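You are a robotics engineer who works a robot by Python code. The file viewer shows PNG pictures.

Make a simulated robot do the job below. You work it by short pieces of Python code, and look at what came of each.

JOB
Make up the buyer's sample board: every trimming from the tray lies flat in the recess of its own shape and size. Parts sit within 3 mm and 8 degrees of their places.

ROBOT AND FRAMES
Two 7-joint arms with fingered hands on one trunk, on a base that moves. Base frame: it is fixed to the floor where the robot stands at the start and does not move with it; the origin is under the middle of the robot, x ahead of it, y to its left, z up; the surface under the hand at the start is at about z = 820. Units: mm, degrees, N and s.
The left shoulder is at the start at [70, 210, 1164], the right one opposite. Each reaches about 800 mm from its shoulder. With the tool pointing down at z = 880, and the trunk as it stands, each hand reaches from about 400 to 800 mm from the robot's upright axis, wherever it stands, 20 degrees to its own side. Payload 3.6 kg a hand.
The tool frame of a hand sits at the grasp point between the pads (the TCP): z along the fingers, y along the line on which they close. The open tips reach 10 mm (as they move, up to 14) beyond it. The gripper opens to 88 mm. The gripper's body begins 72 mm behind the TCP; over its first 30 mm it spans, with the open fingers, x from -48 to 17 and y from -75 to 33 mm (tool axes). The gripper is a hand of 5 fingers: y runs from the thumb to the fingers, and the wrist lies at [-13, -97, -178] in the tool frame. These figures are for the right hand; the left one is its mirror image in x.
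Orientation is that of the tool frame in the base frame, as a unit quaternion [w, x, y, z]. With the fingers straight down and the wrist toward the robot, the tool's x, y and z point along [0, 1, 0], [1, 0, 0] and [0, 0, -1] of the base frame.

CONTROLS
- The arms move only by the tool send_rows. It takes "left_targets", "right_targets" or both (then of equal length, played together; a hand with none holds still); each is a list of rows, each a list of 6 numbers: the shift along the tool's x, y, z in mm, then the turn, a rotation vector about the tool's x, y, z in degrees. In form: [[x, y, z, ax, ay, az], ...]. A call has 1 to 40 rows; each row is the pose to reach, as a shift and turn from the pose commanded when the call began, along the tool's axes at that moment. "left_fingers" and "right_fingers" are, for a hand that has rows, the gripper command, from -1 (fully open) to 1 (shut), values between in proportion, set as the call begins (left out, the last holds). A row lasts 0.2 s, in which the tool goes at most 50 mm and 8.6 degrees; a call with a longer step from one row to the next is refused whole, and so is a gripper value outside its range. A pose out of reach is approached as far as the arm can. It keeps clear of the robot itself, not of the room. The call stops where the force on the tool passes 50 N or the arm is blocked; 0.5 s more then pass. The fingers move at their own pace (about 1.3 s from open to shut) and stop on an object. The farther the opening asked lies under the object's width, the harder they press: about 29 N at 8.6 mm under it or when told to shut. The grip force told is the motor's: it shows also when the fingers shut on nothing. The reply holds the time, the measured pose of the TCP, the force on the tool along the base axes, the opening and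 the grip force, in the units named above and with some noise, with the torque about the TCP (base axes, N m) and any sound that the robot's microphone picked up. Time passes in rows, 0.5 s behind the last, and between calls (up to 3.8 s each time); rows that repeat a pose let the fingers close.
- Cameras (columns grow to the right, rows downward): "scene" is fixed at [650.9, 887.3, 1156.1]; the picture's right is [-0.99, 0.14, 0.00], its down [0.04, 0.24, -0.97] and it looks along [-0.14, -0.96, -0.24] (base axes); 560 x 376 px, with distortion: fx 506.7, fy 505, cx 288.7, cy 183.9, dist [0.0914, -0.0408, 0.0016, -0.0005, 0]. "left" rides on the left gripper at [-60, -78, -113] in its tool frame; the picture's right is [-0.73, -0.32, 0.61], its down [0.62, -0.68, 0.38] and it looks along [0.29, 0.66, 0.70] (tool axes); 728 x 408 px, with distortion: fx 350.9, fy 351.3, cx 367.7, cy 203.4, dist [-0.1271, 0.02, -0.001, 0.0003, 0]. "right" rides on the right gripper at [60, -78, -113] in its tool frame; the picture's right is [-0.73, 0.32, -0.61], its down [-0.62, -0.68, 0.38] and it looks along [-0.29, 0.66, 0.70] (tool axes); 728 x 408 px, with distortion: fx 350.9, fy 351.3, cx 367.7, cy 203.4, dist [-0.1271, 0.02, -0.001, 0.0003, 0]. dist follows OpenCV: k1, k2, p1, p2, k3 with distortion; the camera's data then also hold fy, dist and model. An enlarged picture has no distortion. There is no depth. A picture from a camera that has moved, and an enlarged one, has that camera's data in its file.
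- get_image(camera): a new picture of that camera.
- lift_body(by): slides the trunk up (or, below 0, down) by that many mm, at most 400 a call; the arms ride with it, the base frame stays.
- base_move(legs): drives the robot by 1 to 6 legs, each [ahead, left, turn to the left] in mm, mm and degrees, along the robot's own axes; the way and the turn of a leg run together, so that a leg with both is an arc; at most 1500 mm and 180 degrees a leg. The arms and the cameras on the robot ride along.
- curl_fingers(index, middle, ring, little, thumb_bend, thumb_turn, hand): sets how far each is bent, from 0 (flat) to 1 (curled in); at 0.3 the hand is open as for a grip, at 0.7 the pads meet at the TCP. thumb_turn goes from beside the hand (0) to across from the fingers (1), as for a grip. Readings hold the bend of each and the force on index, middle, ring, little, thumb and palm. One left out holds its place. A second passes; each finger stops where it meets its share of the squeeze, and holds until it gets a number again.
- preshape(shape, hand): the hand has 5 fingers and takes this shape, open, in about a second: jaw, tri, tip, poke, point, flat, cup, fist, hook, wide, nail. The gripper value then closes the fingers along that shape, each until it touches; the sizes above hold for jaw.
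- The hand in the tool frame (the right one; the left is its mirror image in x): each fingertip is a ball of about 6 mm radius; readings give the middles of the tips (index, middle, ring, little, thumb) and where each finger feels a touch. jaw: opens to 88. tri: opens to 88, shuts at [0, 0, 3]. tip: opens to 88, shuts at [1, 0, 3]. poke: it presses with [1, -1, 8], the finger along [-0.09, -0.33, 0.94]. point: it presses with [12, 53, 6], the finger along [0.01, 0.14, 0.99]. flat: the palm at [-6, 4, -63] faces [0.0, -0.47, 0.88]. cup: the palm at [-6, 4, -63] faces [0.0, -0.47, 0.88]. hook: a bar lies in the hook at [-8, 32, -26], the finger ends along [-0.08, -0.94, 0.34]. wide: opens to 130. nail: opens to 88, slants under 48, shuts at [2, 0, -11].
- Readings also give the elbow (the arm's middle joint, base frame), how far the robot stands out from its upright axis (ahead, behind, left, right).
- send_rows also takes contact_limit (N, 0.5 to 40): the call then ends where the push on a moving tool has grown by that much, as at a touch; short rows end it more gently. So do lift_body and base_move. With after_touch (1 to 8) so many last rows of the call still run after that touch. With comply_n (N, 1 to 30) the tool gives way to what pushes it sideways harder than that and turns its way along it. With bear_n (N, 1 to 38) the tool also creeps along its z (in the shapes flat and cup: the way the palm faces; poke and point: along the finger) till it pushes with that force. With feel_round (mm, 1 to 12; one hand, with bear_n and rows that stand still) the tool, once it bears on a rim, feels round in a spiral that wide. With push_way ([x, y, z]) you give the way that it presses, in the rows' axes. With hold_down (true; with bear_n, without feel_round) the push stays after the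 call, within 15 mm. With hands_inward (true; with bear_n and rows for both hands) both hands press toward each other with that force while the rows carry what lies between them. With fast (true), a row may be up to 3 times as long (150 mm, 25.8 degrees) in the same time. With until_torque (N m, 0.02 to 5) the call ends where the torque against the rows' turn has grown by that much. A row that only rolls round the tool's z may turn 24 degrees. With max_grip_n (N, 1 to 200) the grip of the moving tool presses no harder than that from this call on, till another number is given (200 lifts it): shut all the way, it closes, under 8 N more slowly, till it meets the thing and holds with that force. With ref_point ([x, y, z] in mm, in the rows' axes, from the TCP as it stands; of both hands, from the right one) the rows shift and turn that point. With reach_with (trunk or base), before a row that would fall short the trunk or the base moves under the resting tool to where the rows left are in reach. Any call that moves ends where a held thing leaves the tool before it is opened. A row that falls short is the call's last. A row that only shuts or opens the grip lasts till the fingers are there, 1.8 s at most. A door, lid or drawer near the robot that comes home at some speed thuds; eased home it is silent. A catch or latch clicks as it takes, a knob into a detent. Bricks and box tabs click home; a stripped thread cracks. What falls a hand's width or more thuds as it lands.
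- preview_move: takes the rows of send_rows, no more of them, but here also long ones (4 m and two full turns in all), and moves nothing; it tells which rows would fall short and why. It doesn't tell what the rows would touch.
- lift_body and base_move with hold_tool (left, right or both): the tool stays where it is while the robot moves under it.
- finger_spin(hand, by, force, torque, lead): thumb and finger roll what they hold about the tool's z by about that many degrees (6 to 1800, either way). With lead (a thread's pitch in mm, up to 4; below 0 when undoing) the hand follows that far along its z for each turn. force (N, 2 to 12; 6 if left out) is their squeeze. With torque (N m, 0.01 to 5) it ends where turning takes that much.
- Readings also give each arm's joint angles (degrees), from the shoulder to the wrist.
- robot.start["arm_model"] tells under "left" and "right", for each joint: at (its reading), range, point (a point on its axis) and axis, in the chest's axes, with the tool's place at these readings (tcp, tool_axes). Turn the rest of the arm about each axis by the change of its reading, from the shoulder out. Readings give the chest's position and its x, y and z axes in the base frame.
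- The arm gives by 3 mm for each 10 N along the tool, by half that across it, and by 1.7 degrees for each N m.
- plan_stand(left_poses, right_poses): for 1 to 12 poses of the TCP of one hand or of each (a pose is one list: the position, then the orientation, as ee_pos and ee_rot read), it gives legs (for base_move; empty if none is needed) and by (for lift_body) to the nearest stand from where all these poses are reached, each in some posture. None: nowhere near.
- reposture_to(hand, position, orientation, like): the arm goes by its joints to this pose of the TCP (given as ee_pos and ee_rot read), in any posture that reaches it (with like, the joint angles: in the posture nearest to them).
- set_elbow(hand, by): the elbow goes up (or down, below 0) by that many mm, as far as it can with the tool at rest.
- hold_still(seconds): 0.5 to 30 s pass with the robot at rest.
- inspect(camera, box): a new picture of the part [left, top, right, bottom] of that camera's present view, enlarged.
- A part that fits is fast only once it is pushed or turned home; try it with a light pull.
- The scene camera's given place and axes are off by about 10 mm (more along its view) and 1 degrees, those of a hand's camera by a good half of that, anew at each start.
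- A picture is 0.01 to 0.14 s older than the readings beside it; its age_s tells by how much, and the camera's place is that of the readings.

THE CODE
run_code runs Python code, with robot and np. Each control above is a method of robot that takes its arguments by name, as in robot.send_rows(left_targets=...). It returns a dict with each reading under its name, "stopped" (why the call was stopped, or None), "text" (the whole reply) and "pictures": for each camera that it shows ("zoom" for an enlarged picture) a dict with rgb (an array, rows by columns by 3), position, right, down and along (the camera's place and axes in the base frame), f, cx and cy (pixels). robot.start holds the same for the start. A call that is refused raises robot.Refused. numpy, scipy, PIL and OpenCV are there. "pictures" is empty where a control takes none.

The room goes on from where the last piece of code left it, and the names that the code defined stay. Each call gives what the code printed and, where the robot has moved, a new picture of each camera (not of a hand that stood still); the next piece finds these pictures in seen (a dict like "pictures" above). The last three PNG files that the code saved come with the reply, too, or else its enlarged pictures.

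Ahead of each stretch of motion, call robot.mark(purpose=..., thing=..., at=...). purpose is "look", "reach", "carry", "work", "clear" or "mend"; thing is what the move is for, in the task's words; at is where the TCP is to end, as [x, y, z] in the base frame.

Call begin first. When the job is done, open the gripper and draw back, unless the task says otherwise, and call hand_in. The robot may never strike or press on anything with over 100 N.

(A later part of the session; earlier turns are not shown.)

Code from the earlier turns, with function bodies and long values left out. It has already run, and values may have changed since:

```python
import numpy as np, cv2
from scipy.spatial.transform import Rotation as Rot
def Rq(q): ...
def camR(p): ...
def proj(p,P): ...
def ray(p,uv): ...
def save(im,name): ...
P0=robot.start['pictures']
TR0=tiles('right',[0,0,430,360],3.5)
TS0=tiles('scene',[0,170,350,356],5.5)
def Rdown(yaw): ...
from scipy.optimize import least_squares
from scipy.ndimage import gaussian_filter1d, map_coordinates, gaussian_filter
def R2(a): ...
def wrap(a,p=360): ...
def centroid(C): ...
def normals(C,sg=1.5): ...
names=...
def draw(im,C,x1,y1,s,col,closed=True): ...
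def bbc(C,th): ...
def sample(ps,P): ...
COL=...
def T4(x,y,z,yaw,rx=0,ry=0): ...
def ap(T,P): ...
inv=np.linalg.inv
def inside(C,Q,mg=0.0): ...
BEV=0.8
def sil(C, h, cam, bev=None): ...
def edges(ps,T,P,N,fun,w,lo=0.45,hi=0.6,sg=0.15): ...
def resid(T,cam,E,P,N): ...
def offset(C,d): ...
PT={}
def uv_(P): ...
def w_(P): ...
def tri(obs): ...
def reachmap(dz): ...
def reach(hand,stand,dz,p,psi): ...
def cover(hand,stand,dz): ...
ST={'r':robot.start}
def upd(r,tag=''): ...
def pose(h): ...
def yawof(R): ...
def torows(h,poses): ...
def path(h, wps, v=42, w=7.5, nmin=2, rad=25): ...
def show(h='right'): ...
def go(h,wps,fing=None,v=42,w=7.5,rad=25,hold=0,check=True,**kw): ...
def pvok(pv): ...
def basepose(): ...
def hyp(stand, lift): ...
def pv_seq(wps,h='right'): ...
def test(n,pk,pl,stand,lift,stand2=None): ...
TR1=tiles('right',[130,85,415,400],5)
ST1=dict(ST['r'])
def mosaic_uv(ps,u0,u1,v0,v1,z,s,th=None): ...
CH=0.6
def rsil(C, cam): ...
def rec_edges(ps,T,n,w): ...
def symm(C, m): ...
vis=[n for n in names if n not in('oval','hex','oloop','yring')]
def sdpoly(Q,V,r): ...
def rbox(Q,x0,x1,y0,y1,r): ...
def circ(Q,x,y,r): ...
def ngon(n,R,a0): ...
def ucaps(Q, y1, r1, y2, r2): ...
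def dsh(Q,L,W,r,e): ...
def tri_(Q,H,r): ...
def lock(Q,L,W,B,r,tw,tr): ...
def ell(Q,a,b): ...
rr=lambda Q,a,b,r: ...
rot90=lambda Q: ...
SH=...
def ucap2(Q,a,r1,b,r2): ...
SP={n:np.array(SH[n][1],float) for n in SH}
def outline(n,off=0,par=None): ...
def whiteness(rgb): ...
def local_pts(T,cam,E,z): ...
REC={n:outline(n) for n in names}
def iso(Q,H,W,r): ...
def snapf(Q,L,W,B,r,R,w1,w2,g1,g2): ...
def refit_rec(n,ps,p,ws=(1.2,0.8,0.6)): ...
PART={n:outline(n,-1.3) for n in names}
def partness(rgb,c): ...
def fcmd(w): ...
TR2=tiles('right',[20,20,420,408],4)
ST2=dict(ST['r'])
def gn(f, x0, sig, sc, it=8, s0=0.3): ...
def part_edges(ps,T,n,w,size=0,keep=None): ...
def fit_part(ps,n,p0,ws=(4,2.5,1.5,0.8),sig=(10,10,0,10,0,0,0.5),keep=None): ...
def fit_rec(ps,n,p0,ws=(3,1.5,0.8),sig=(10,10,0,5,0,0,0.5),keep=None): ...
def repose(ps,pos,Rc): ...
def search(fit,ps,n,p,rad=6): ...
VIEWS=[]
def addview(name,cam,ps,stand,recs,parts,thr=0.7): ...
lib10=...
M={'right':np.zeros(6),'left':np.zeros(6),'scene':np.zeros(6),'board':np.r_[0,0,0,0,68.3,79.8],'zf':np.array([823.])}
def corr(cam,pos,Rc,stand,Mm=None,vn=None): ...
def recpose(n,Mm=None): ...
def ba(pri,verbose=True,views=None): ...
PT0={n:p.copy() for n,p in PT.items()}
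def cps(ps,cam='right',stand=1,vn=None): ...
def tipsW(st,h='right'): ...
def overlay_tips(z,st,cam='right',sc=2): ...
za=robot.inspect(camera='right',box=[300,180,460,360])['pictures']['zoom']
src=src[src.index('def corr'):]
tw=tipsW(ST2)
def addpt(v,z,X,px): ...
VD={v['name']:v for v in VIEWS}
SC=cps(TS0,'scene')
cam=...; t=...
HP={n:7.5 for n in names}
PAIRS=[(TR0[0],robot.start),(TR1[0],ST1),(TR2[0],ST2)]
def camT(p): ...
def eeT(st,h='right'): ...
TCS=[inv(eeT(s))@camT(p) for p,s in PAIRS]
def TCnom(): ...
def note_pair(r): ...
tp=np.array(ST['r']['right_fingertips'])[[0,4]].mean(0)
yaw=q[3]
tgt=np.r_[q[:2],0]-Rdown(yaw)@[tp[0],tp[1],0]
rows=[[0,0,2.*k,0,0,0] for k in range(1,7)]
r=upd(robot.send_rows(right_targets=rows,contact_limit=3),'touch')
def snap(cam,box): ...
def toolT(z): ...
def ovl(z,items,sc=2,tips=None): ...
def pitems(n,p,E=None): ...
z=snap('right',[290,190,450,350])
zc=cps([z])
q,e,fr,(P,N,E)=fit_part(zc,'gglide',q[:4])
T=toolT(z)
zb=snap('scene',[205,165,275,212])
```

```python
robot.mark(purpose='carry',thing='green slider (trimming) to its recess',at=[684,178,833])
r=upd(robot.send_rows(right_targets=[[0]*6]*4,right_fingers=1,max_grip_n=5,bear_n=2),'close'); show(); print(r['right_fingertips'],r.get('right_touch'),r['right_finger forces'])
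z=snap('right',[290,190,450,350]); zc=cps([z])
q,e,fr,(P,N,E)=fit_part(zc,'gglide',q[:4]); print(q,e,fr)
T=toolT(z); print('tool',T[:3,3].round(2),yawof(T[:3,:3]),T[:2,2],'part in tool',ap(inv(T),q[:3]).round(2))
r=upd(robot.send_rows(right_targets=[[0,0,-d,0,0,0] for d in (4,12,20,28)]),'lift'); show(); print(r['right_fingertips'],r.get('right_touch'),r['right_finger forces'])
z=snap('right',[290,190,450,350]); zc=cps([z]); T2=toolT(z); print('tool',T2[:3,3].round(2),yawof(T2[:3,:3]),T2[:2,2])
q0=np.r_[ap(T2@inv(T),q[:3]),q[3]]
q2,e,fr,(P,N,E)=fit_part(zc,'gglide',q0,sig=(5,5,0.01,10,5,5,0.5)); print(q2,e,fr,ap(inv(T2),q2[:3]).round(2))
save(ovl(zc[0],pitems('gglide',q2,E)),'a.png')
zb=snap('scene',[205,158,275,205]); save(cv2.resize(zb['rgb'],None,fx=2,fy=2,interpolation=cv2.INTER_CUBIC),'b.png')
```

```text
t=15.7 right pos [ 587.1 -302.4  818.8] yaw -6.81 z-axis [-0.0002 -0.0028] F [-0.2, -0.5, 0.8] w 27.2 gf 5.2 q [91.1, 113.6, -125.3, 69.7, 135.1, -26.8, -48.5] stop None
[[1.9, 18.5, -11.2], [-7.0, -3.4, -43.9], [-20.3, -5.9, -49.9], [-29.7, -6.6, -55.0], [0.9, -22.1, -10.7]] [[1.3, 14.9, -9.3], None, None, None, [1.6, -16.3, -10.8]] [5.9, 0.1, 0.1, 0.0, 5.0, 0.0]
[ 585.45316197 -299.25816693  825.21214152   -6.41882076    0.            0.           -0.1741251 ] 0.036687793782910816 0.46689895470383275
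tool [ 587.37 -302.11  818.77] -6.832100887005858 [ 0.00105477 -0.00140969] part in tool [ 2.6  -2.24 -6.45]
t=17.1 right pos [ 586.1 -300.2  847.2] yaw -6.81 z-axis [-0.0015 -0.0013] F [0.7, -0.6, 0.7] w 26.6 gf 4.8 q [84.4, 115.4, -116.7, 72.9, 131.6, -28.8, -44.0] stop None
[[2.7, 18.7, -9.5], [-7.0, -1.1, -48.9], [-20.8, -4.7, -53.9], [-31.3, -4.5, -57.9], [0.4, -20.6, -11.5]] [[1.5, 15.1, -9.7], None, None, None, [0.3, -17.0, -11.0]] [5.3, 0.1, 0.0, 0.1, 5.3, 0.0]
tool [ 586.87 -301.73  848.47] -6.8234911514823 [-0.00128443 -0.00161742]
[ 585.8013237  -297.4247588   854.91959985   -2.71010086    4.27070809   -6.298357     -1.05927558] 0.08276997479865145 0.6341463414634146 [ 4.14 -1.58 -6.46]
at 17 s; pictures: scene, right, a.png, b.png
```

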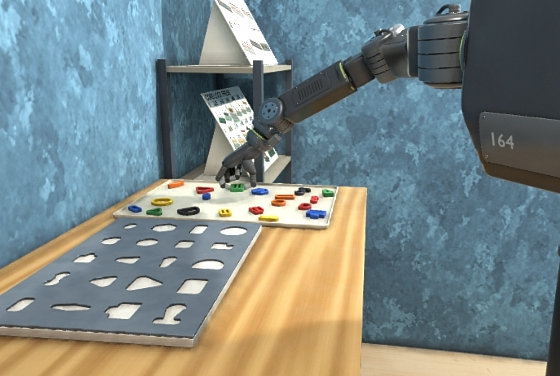

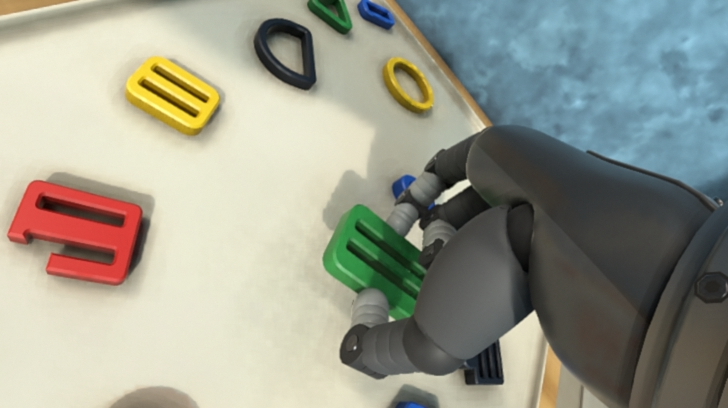

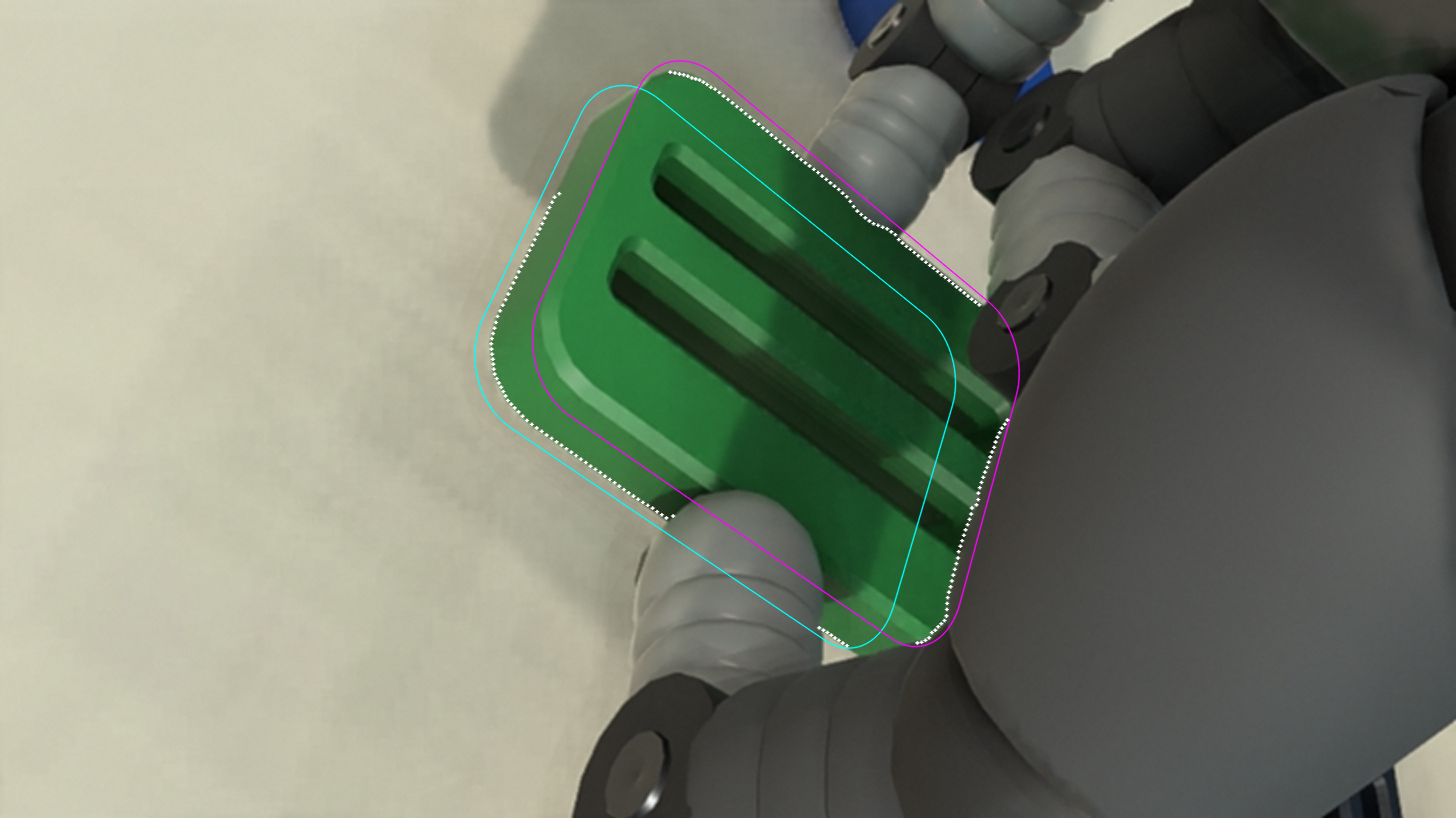

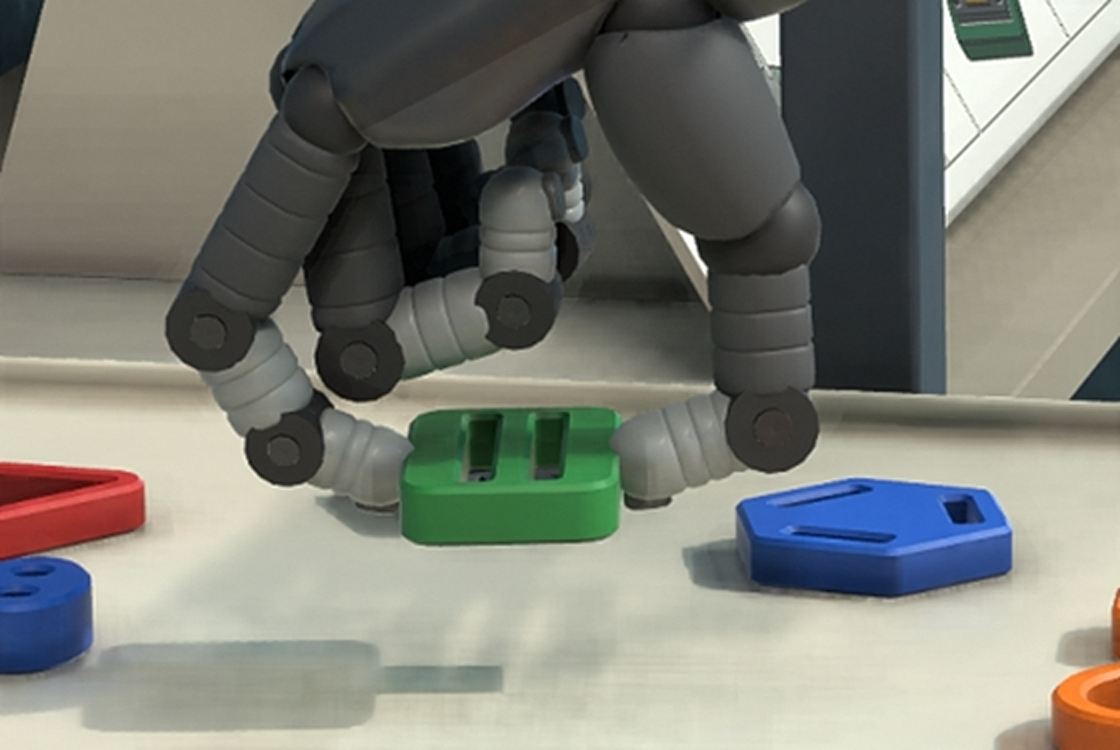

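```python
lib11=r'''
OCC=np.array([(452,150),(436,196),(405,238),(406,268),(412,290),(406,318),(400,420),(760,420),(760,100),(480,110)],float)
CAM0={k:robot.start['pictures']['right'][k] for k in ('f','fy','cx','cy','dist')}
def segdist(o,D,a,b):
    # distance between rays (o,D) and the segment a-b
    t=np.linspace(0,1,12); Q=a+(b-a)*t[:,None]-o
    return np.linalg.norm(np.cross(D[:,None],Q[None]),axis=-1).min(1)
def keeper(zc,Tt,st=None):
    st=ST['r'] if st is None else st; tp=np.array(st['right_fingertips']); I,Th=tp[0],tp[4]
    full={**CAM0,'position':zc['position'],'right':zc['right'],'down':zc['down'],'along':zc['along']}
    caps=[(Th,Th+[0,-24,-6],8.3),(Th+[0,-24,-6],Th+[0,-21,-35],10.5),(I,I+[0,18,-9],7.8),(I+[0,18,-9],I+[0,29,-30],9)]
    def keep(P):
        uv=proj(full,P); ok=np.array([cv2.pointPolygonTest(OCC.astype(np.float32),(float(a),float(b)),False)<0 for a,b in uv])
        D=P-zc['position']; D=D/np.linalg.norm(D,axis=1)[:,None]
        for a,b,r in caps: ok&=segdist(zc['position'],D,ap(Tt,a),ap(Tt,b))>r
        return ok
    return keep
def partness(rgb,c):
    r,g,b=[rgb[...,i]+6 for i in range(3)]; S=r+g+b
    if c=='r': return (r-g)/S/0.36
    if c=='o': return (r-b)/S/0.42
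    if c=='y': return ((r+g)/2-b)/S/0.36
    if c=='g': return (g-r)/S/0.22+0.1
    if c=='b': return (b-r)/S/0.40
    if c=='k': return 1.0-np.log(r/30)/1.5
def T2p(T):
    yaw=np.degrees(np.arctan2(T[1,0]-T[0,1],T[0,0]+T[1,1])); rv=np.degrees(Rot.from_matrix(T4(0,0,0,yaw)[:3,:3].T@T[:3,:3]).as_rotvec())
    return np.r_[T[:3,3],yaw,rv[:2]]
def boxof(P,cam='right',mg=8,z=None):
    p=ST['cam'] if cam=='right' else cps([P0['scene']],'scene')[0]
    uv=proj(p,P); W,H=(728,408) if cam=='right' else (560,376)
    lo=np.maximum(uv.min(0)-mg,0); hi=np.minimum(uv.max(0)+mg,[W,H]); return [lo[0],lo[1],hi[0],hi[1]]
def look():
    # the plain right picture, for the camera's place
    p=robot.get_image(camera='right')['pictures']['right']; TCS.append(inv(eeT(ST['r']))@camT(p)); ST['raw']=p; ST['cam']=cps([p],stand=STAND)[0]; ST['T']=toolW(p)
    return ST['T']
def toolW(p):
    T=toolT(p)
    if ('st',STAND) in M:
        s=M[('st',STAND)]; o=np.array([650.,0,0]); S=T4(0,0,0,s[2]); S[:3,3]=o-S[:3,:3]@o+[s[0],s[1],0]; T=S@T
    return T
def zoomon(P,cam='right',mg=8):
    b=[int(round(x)) for x in boxof(P,cam,mg)]
    if b[2]-b[0]<12 or b[3]-b[1]<12: return None
    return robot.inspect(camera=cam,box=b)['pictures']['zoom']
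def prism(n,T,ex=3):
    C=PART[n][::4]; C=C+normals(PART[n])[::4]*ex; return ap(T,np.vstack([np.c_[C,np.zeros(len(C))],np.c_[C,np.full(len(C),HP[n])]]))
def recring(n,ex=3):
    C=REC[n][::4]+normals(REC[n])[::4]*ex; return ap(T4(*recpose(n)),np.c_[C,np.zeros(len(C))])
def ritems(n,p,E=None):
    return [(ap(T4(*p[:4]),np.c_[REC[n],np.full(len(REC[n]),-CH)]),(255,255,0),'l')]+([(E,(255,0,0),'p')] if E is not None else [])
def tyaw(T): return yawof(T[:3,:3])
def rows_to(T,poses):
    return [np.r_[T[:3,:3].T@(p-T[:3,3]),np.degrees(Rot.from_matrix(T[:3,:3].T@R).as_rotvec())].round(3).tolist() for p,R in poses]
def pose(h):
    if h=='right' and ST.get('Tt')==ST['r']['time_s']: return ST['T'][:3,3].copy(),ST['T'][:3,:3].copy()
    return np.array(ST['r'][h+'_ee_pos'],float),Rq(ST['r'][h+'_ee_rot'])
_look=look
def look():
    T=_look(); ST['Tt']=ST['r']['time_s']; return T
def tool_for(Tin,p):
    # level tool pose that brings the held part (Tin: part in tool) to p = x,y,z,yaw
    T0=np.eye(4); T0[:3,:3]=Rdown(0); yaw=wrap(p[3]-T2p(T0@Tin)[3]); R=Rdown(yaw)
    return np.array(p[:3])-R@Tin[:3,3],yaw
'''
exec(lib11); STAND=1
Tin0=inv(T)@T4(*q[:6])
Tt=look(); q0=T2p(Tt@Tin0)
zc=cps([zoomon(prism('gglide',Tt@Tin0))]); kp=keeper(zc[0],Tt)
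for sg in ((5,5,0.01,10,0,0,0.5),(5,5,0.5,10,2,2,0.3)):
    q2,e,fr,(P,N,E)=fit_part(zc,'gglide',q0,ws=(2,1,0.7),sig=sg,keep=kp); print((q2[:6]-q0).round(2),q2[6].round(2),round(e,3),round(fr,2))
Tin=inv(Tt)@T4(*q2[:6])
save(ovl(zc[0],pitems('gglide',q2,E)),'a.png')
rp=recpose('gglide'); pos,yaw=tool_for(Tin,rp+[0,0,10,0]); print(pos,yaw)
p0=Tt[:3,3]
r=go('right',[(np.r_[p0[:2]+0.05*(pos[:2]-p0[:2]),875],tyaw(Tt)),(np.r_[pos[:2],875],yaw),(pos,yaw)],rad=30)
Tt=look(); print('tool',Tt[:3,3].round(2),tyaw(Tt),Tt[:2,2],'err',(Tt[:3,3]-pos).round(2))
```

```text
[ 0.78 -0.34 -0.    0.82  0.    0.  ] -0.25 0.027 0.4
[ 0.73 -0.54 -0.06  0.54 -0.12  1.2 ] -0.08 0.018 0.4
[683.38143006 180.36584918 841.69756038] -18.521926113321882
t=21.7 right pos [683.3 180.1 840.9] yaw -18.55 z-axis [-0.0019  0.006 ] F [1.3, 0.3, -0.6] w 26.6 gf 4.9 q [88.1, 65.8, -118.8, 125.3, 33.0, -76.3, 112.3] stop None
tool [683.95 180.95 841.51] -18.567709873020547 [-0.00398162  0.00445828] err [ 0.57  0.59 -0.19]
at 22 s; pictures: scene, right, a.png
```

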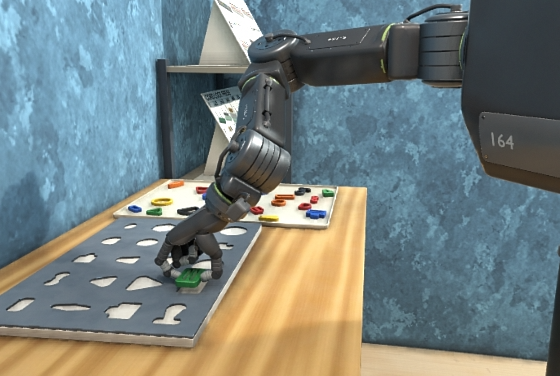

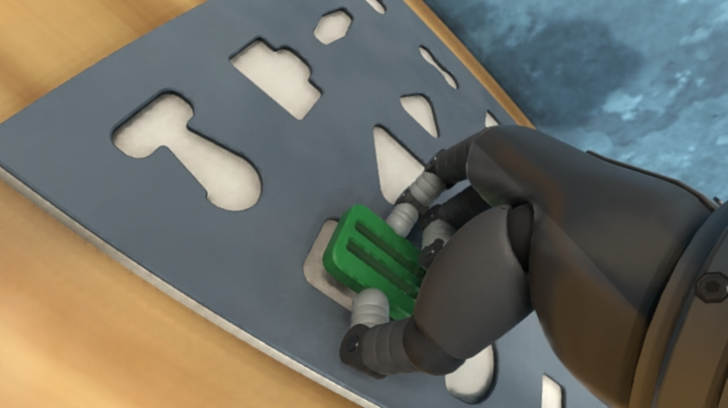

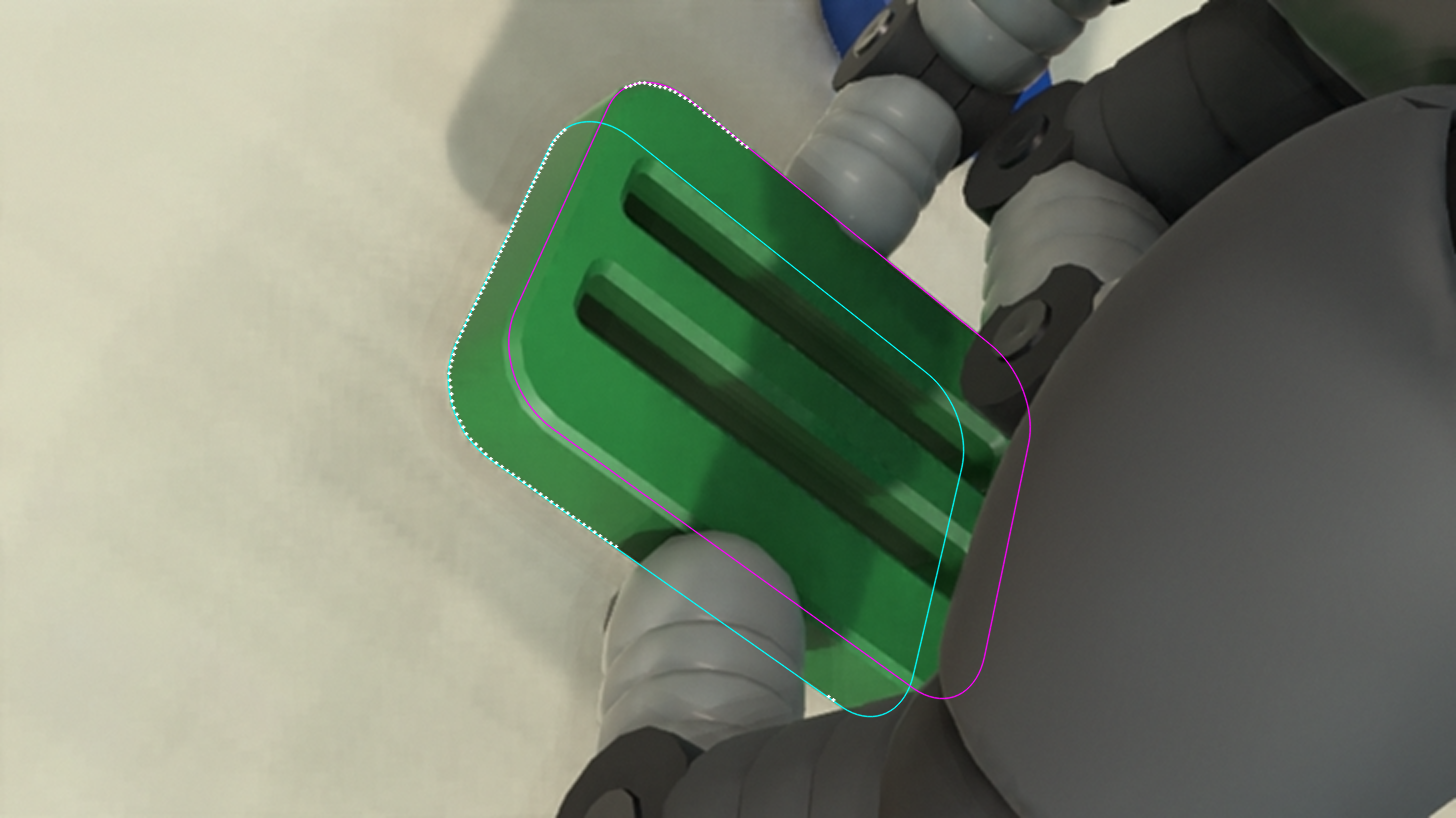

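```python
def hidden_by(n,Tp,cam):
    # true where a world point is hidden by the held part
    Ti=inv(Tp); c=ap(Ti,cam)
    def f(P):
        L=ap(Ti,P); hid=np.zeros(len(P),bool); C=PART[n]+normals(PART[n])*1.2
        for z in np.linspace(0,HP[n],5): hid|=inside(C,(c+(L-c)*((z-c[2])/(L[:,2]-c[2]))[:,None])[:,:2])
        return hid
    return f
def survey(n,Tp,others=3,placed=()):
    Tt=ST['T']; out={}; kp=keeper(ST['cam'],Tt); hb=hidden_by(n,Tp,ST['cam']['position']) if n else (lambda P:np.zeros(len(P),bool)); kk=lambda P:kp(P)&~hb(P)
    cand=[]
    for m in names:
        if m in placed or m==n: continue
        P=recring(m); uv=proj(ST['cam'],P); vis=((uv>2)&(uv<[726,406])).all(1)
        if vis.mean()>0.95 and kk(P).mean()>0.85: cand.append((np.linalg.norm(P.mean(0)-Tt[:3,3]),m))
    for d,m in sorted(cand)[:others]:
        z=zoomon(recring(m)); zc=cps([z],stand=STAND); q,e,fr,_=fit_rec(zc,m,recpose(m),ws=(2,1,0.7),keep=kk); out[m]=(q,e,fr,z)
        print('  rec',m,(q[:4]-recpose(m))[[0,1,3]].round(2),'size',q[6].round(2),round(e,2),round(fr,2))
    return out,kk
n='gglide'
Tp=Tt@Tin; sv,kk=survey(n,Tp,4)
z=zoomon(np.vstack([prism(n,Tp),recring(n)])); zc=cps([z]); kp=keeper(zc[0],Tt)
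q2,e,fr,(P,N,E)=fit_part(zc,n,T2p(Tp),ws=(2,1,0.7),sig=(5,5,0.5,10,2,2,0.3),keep=kp); print('part',(q2[:6]-T2p(Tp)).round(2),q2[6].round(2),round(e,3),round(fr,2))
q3,e,fr,(P,N,E3)=fit_rec(zc,n,recpose(n),ws=(2,1,0.7),sig=(3,3,0,0.2,0,0,0.1),keep=kk); print('rec',(q3[:4]-recpose(n)).round(2),q3[6].round(2),round(e,3),round(fr,2))
print('part-rec',(q2[:4]-q3[:4]).round(2),q2[4:6].round(1))
save(ovl(zc[0],pitems(n,q2,E)+ritems(n,q3,E3)),'a.png')
zs=cps([zoomon(np.vstack([prism(n,Tp),recring(n)]),'scene',12)],'scene')
save(ovl(zs[0],pitems(n,q2)+ritems(n,q3)),'b.png')
```

```text
rec snap [-0.43  0.6  -0.08] size 0.13 0.2 0.92
  rec block [-0.07  0.49  0.04] size 0.11 0.1 0.78
  rec gtri [-0.12  0.75 -0.19] size -0.06 0.07 0.86
  rec toggle [0.25 0.67 0.01] size 0.45 0.03 0.85
part [ 0.03  0.2  -0.01 -0.12  0.37  0.69] 0.01 0.038 0.4
rec [-0.06  1.52  0.   -0.01] 0.0 0.013 0.38
part-rec [ 0.68 -0.76  9.82 -0.16] [0.5 2.2]
at 22 s; pictures: a.png, b.png
```

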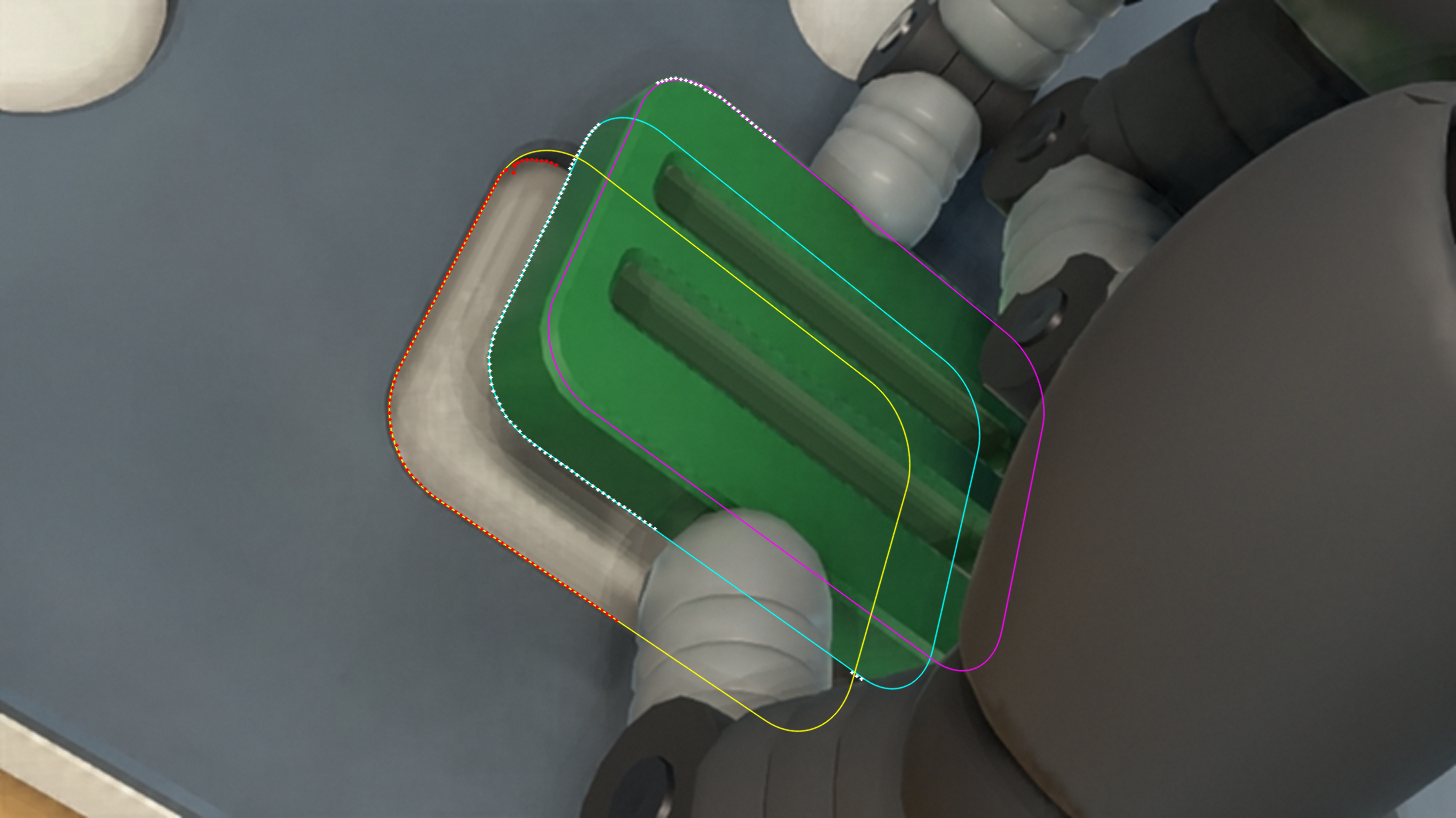

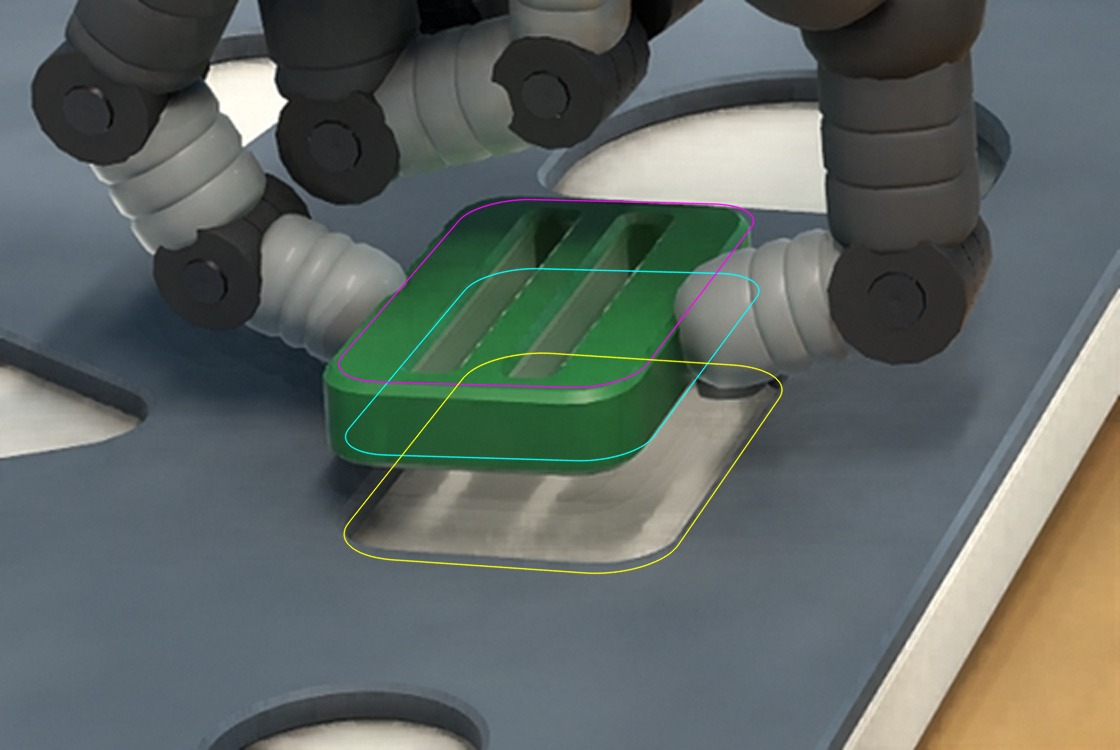

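```python
ims=[]
for m in ('snap','block'):
    q,e,fr,z=sv[m]; zc=cps([z]); q,e,fr,(P,N,E)=fit_rec(zc,m,recpose(m),ws=(2,1,0.7),keep=kk)
    ims.append(ovl(zc[0],ritems(m,q,E)))
save(ims[0],'a.png'); save(ims[1],'b.png')
# profile across the far wall
import matplotlib; matplotlib.use('Agg'); import matplotlib.pyplot as plt
fig,ax=plt.subplots(2,2,figsize=(14,8))
q,e,fr,z=sv['block']; zc=cps([z]); T=T4(*q[:4]); cam=ap(inv(T),zc[0]['position'])
t=np.arange(-10,4,0.03)
for a,(c,nrm,tan) in zip(ax.ravel(),[((9.9,15),(1,0),(0,1)),((-19.9,0),(-1,0),(0,1)),((-5,20.6),(0,1),(1,0)),((-5,-20.6),(0,-1),(1,0))]):
    for s_ in (-1.5,0,1.5):
        L=np.array(c)+s_*np.array(tan)+t[:,None]*np.array(nrm); a.plot(t,sample(zc,ap(T,np.c_[L,0*t]))[:,0])
    a.set_title(f'{c} k={np.dot(np.array(c)-cam[:2],nrm)/cam[2]:.2f}'); a.grid()
plt.tight_layout(); plt.savefig('c.png',dpi=90)
```

```text
Traceback (most recent call last):
  File "code36", line 8, in <module>
    import matplotlib; matplotlib.use('Agg'); import matplotlib.pyplot as plt
    ^^^^^^^^^^^^^^^^^
ModuleNotFoundError: No module named 'matplotlib'
at 22 s; pictures: a.png, b.png
```

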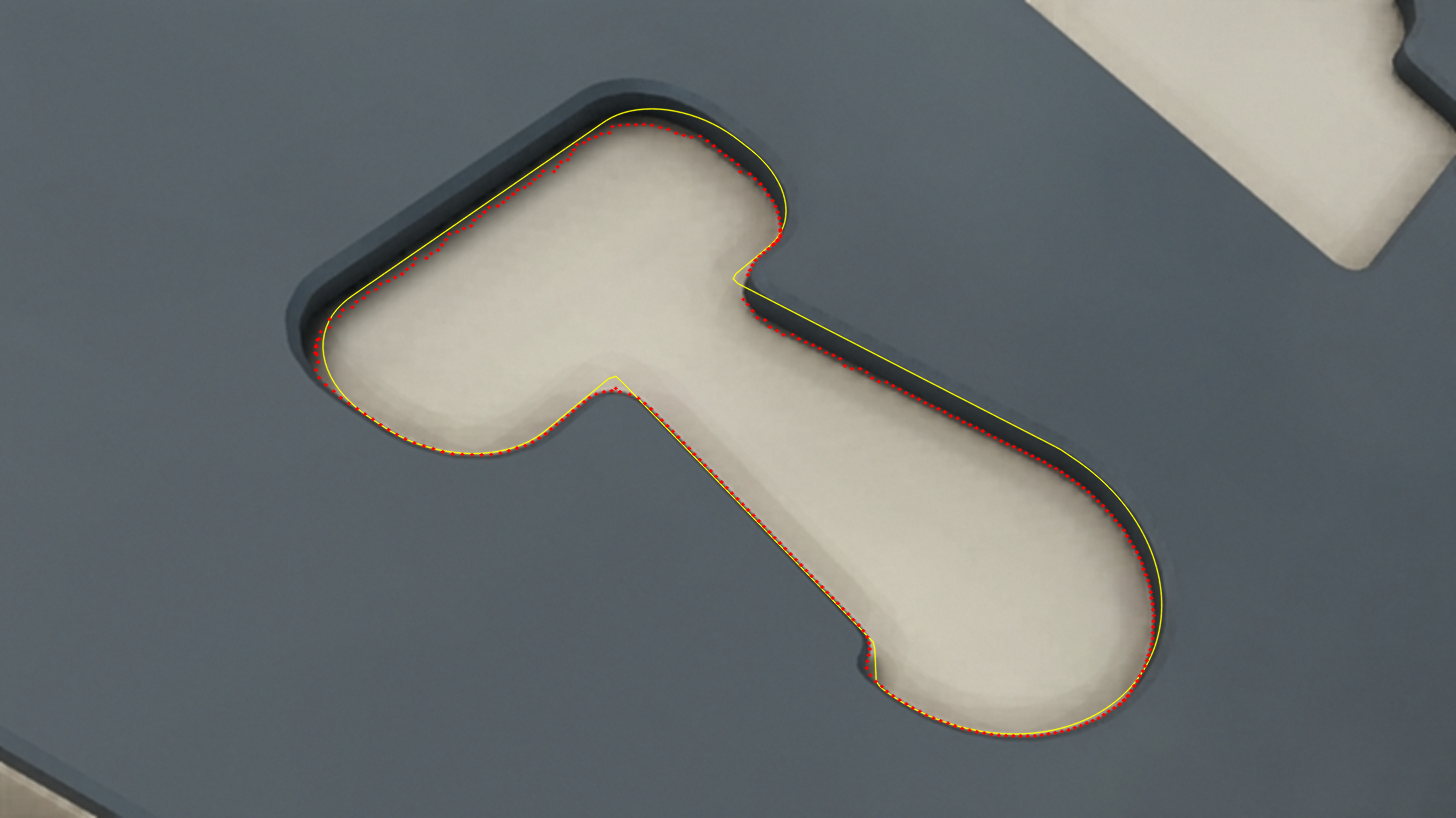

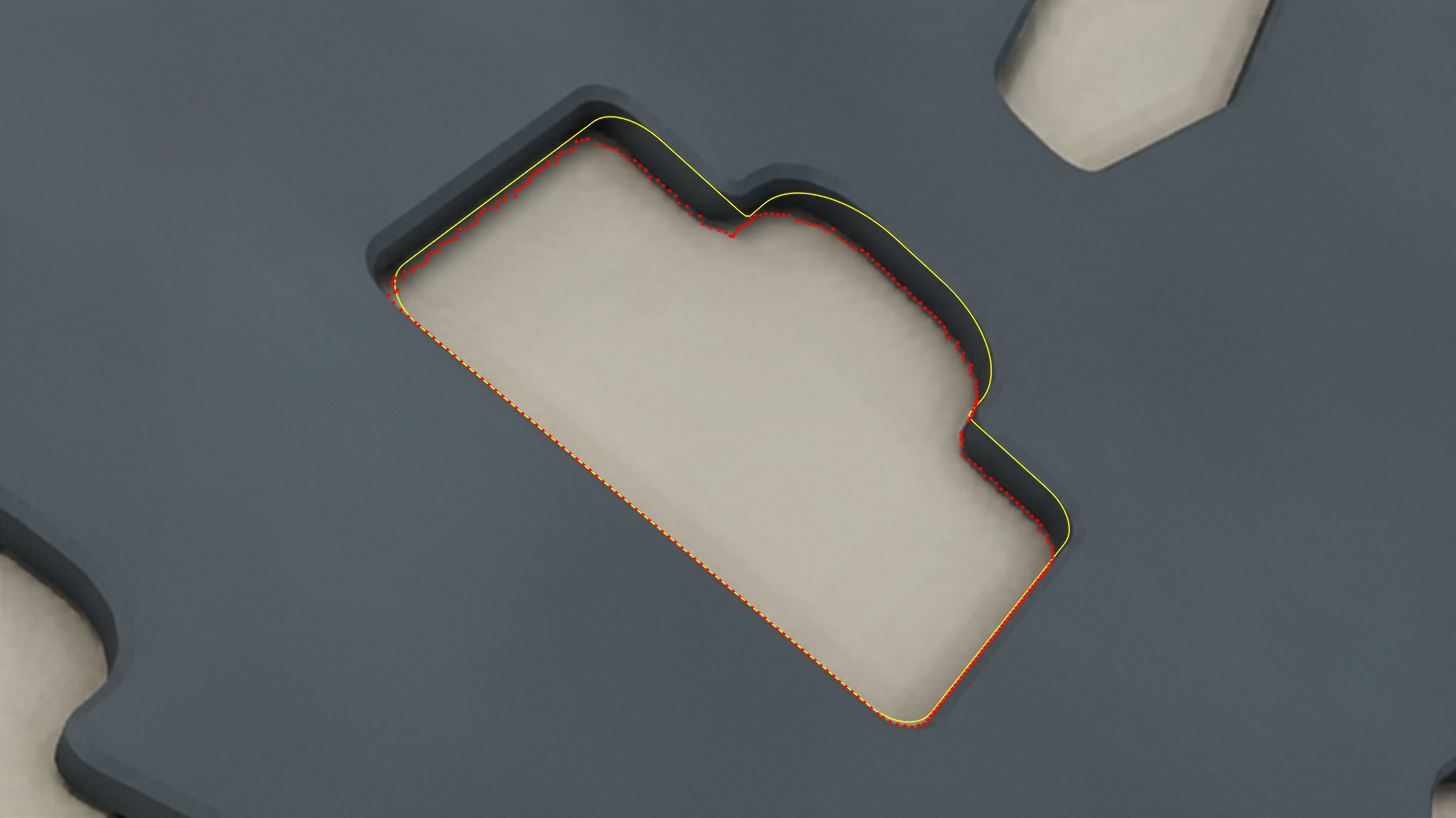

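```python
q,e,fr,z=sv['block']; zc=cps([z]); T=T4(*q[:4]); cam=ap(inv(T),zc[0]['position'])
t=np.arange(-6,4.01,0.2)
for c,nrm,tan in [((9.9,14),(1,0),(0,1)),((-19.9,0),(-1,0),(0,1)),((-5,20.6),(0,1),(1,0)),((-5,-20.6),(0,-1),(1,0))]:
    pr=np.mean([sample(zc,ap(T,np.c_[np.array(c)+s_*np.array(tan)+t[:,None]*np.array(nrm),0*t]))[:,2] for s_ in (-1.5,-0.7,0,0.7,1.5)],0)
    print(c,f'k={np.dot(np.array(c)-cam[:2],nrm)/cam[2]:.2f}'); print(' '.join(f'{a:.1f}:{b:.0f}' for a,b in zip(t,pr)))
```

```text
(9.9, 14) k=1.29
-6.0:122 -5.8:119 -5.6:115 -5.4:109 -5.2:102 -5.0:90 -4.8:69 -4.6:52 -4.4:47 -4.2:39 -4.0:35 -3.8:39 -3.6:41 -3.4:43 -3.2:44 -3.0:46 -2.8:48 -2.6:50 -2.4:51 -2.2:52 -2.0:54 -1.8:55 -1.6:55 -1.4:56 -1.2:57 -1.0:60 -0.8:73 -0.6:85 -0.4:88 -0.2:89 0.0:89 0.2:89 0.4:90 0.6:90 0.8:92 1.0:94 1.2:94 1.4:94 1.6:95 1.8:94 2.0:94 2.2:95 2.4:94 2.6:94 2.8:94 3.0:94 3.2:93 3.4:93 3.6:93 3.8:93 4.0:93
(-19.9, 0) k=-1.04
-6.0:167 -5.8:167 -5.6:167 -5.4:167 -5.2:167 -5.0:166 -4.8:166 -4.6:167 -4.4:166 -4.2:166 -4.0:166 -3.8:166 -3.6:167 -3.4:166 -3.2:167 -3.0:165 -2.8:164 -2.6:164 -2.4:164 -2.2:163 -2.0:161 -1.8:160 -1.6:158 -1.4:158 -1.2:158 -1.0:158 -0.8:158 -0.6:158 -0.4:157 -0.2:157 0.0:156 0.2:155 0.4:154 0.6:124 0.8:89 1.0:91 1.2:93 1.4:93 1.6:92 1.8:93 2.0:92 2.2:92 2.4:92 2.6:92 2.8:92 3.0:92 3.2:92 3.4:92 3.6:92 3.8:92 4.0:92
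(-5, 20.6) k=0.32
-6.0:158 -5.8:158 -5.6:159 -5.4:158 -5.2:158 -5.0:157 -4.8:157 -4.6:156 -4.4:155 -4.2:154 -4.0:153 -3.8:153 -3.6:151 -3.4:150 -3.2:149 -3.0:149 -2.8:148 -2.6:148 -2.4:145 -2.2:143 -2.0:138 -1.8:131 -1.6:124 -1.4:114 -1.2:102 -1.0:90 -0.8:79 -0.6:68 -0.4:58 -0.2:50 0.0:43 0.2:36 0.4:37 0.6:41 0.8:45 1.0:48 1.2:68 1.4:75 1.6:75 1.8:75 2.0:76 2.2:95 2.4:96 2.6:96 2.8:96 3.0:96 3.2:96 3.4:97 3.6:96 3.8:96 4.0:96
(-5, -20.6) k=0.02
-6.0:164 -5.8:164 -5.6:163 -5.4:163 -5.2:163 -5.0:163 -4.8:163 -4.6:163 -4.4:164 -4.2:163 -4.0:162 -3.8:162 -3.6:160 -3.4:160 -3.2:159 -3.0:159 -2.8:159 -2.6:157 -2.4:154 -2.2:151 -2.0:150 -1.8:144 -1.6:141 -1.4:139 -1.2:136 -1.0:134 -0.8:132 -0.6:129 -0.4:124 -0.2:120 0.0:117 0.2:89 0.4:82 0.6:85 0.8:85 1.0:91 1.2:93 1.4:93 1.6:93 1.8:93 2.0:93 2.2:93 2.4:93 2.6:93 2.8:93 3.0:93 3.2:94 3.4:93 3.6:93 3.8:93 4.0:93
at 22 s; pictures: none, as the robot has not moved
```

```python
lib12=r'''
DEP=4.0; CH=0.75
def rec_edges(ps,T,n,w):
    C=REC[n]; N=normals(C); cam=ap(inv(T),ps[0]['position']); d=(C-cam[:2])/cam[2]; k=(d*N).sum(1)
    z=np.where(k>-1,-CH,0.); off=np.where(k<=-1,CH,0.); P=np.c_[C+N*off[:,None],z]
    far=k>0.16; near=k<0.0
    # near side: white floor must be seen just inside the edge
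    zs=np.linspace(-DEP,-CH,6); Q=P[:,None,:2]-N[:,None]*0.8-d[:,None]*(zs[None]-z[:,None])[...,None]
    near&=inside(C,Q,0.05).all(1)
    Q=P[:,:2]-N*0.5-d*CH; far&=inside(C+N*CH,Q,0.0)
    E=np.zeros((len(C),3)); ok=np.zeros(len(C),bool); tt=np.zeros(len(C))
    if near.any(): E[near],ok[near],tt[near]=edges(ps,T,P[near],N[near],whiteness,w,lo=0.3,hi=0.35)
    if far.any():
        t=np.arange(-w-1,w+1.001,0.06); N3=np.c_[N[far],np.zeros(far.sum())]
        rgb=sample(ps,ap(T,P[far][:,None]+t[None,:,None]*N3[:,None])); bad=np.isnan(rgb).any((1,2)); f=np.log(np.nan_to_num(rgb).mean(-1)+4)
        g=gaussian_filter1d(f,2.5,axis=1,order=1)/0.06; fs=gaussian_filter1d(f,2,axis=1); top=np.median(f[:,-4:]); fin=np.roll(fs,7,1); fout=np.roll(fs,-7,1)
        sc=g*(np.abs(t)<=w)*np.exp(-0.5*(t/w)**2)*np.clip((np.percentile(f[:,-4:],75)-fin)/0.5,0,2)
        j=np.clip(sc.argmax(1),1,len(t)-2); i=np.arange(len(j)); a,b,c=g[i,j-1],g[i,j],g[i,j+1]
        t_=t[j]+0.06*np.clip(0.5*(a-c)/np.minimum(a-2*b+c,-1e-9),-1,1)
        E[far]=ap(T,P[far]+t_[:,None]*N3); tt[far]=t_; ok[far]=(sc[i,j]>0.12)&~bad&((fout-fin)[i,j]>0.12)
    return P,N,E,ok,tt,k
'''
exec(lib12)
SPold={n:v.copy() for n,v in SP.items()}
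def vps(v): return cps(v['ps'],v['cam'],v['stand'],M.get(('vn',v['name'])))
VD={v['name']:v for v in VIEWS}
im=np.full((4*300,5*300,3),255,np.uint8)
for i,n in enumerate(names):
    ps=vps(VD['R1'] if n in vis else VD['L0']); p=recpose(n).copy()
    for w in (1.6,1.2,0.7):
        T=T4(*p); P,N,E,ok,tt,k=rec_edges(ps,T,n,w); Q=local_pts(T,ps[0]['position'],E[ok],P[ok,2])-N[ok]*np.where(k[ok]<=-1,CH,0)[:,None]
        x0=np.r_[0,0,SP[n]]
        r=least_squares(lambda x:np.r_[np.nan_to_num(SH[n][0](Q-x[:2],*x[2:]),nan=9),0.1*(x-x0)],x0,loss='cauchy',f_scale=w/4)
        SP[n]=r.x[2:]; p[:2]+=R2(p[3])@r.x[:2]; REC[n]=outline(n)
    o=np.array([-(i//5)*60-30,-(i%5)*60-30]); draw(im,REC[n]+o,0,0,5,(0,0,0))
    for q in Q-r.x[:2]+o: cv2.circle(im,(int(-q[1]*5*16-8),int(-q[0]*5*16-8)),12,(255,0,0),-1,cv2.LINE_AA,4)
    print(n,SP[n].round(2),np.median(np.abs(r.fun)).round(3),ok.mean().round(2),(p-recpose(n))[:2].round(2))
save(im,'a.png')
```

```text
bloop [20.61 36.57  7.04] 0.031 0.96 [0.26 0.73]
dumb [47.42  9.76 12.65] 0.035 0.95 [0.29 0.53]
klock [39.49 30.67 29.72  3.17 13.63  6.89] 0.036 0.96 [0.34 0.16]
redD [29.09 36.64  7.14  1.02] 0.033 0.94 [ 0.23 -0.08]
oval [21.36 31.28] 0.066 0.98 [ 0.02 -0.04]
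toggle [51.51  1.38  5.33  3.92] 0.02 0.96 [0.44 0.8 ]
gtri [34.61 37.52  7.93] 0.023 0.76 [0.51 0.51]
trap [35.59  3.54  9.51  5.16] 0.02 0.75 [0.27 0.06]
oring [36.52] 0.032 0.93 [ 0.13 -0.09]
hex [43.14  4.78] 0.066 0.98 [ 0.05 -0.03]
block [39.61 42.65 29.61  3.05 20.93  7.26] 0.016 0.95 [0.3  0.76]
rtri [45.87 50.54  7.9 ] 0.016 0.74 [0.02 0.67]
pull [45.04 10.77  6.29] 0.016 0.96 [0.08 0.1 ]
yglide [27.85 36.75  7.18] 0.02 0.95 [ 0.04 -0.14]
oloop [25.25 49.54  7.16] 0.058 0.94 [ 0.06 -0.01]
snap [54.14 34.55 14.62  5.97 12.76  6.36 12.65  4.31 10.45] 0.02 0.93 [0.23 0.77]
gglide [33.73 49.66  7.11] 0.011 0.96 [0.19 0.62]
blackD [38.23 49.62  7.04  1.01] 0.015 0.89 [0.06 0.16]
ghook [37.64 29.6   3.87 10.05 13.05  7.13  6.95] 0.015 0.76 [0.05 0.02]
yring [50.37] 0.047 0.85 [ 0.06 -0.03]
at 22 s; pictures: a.png
```

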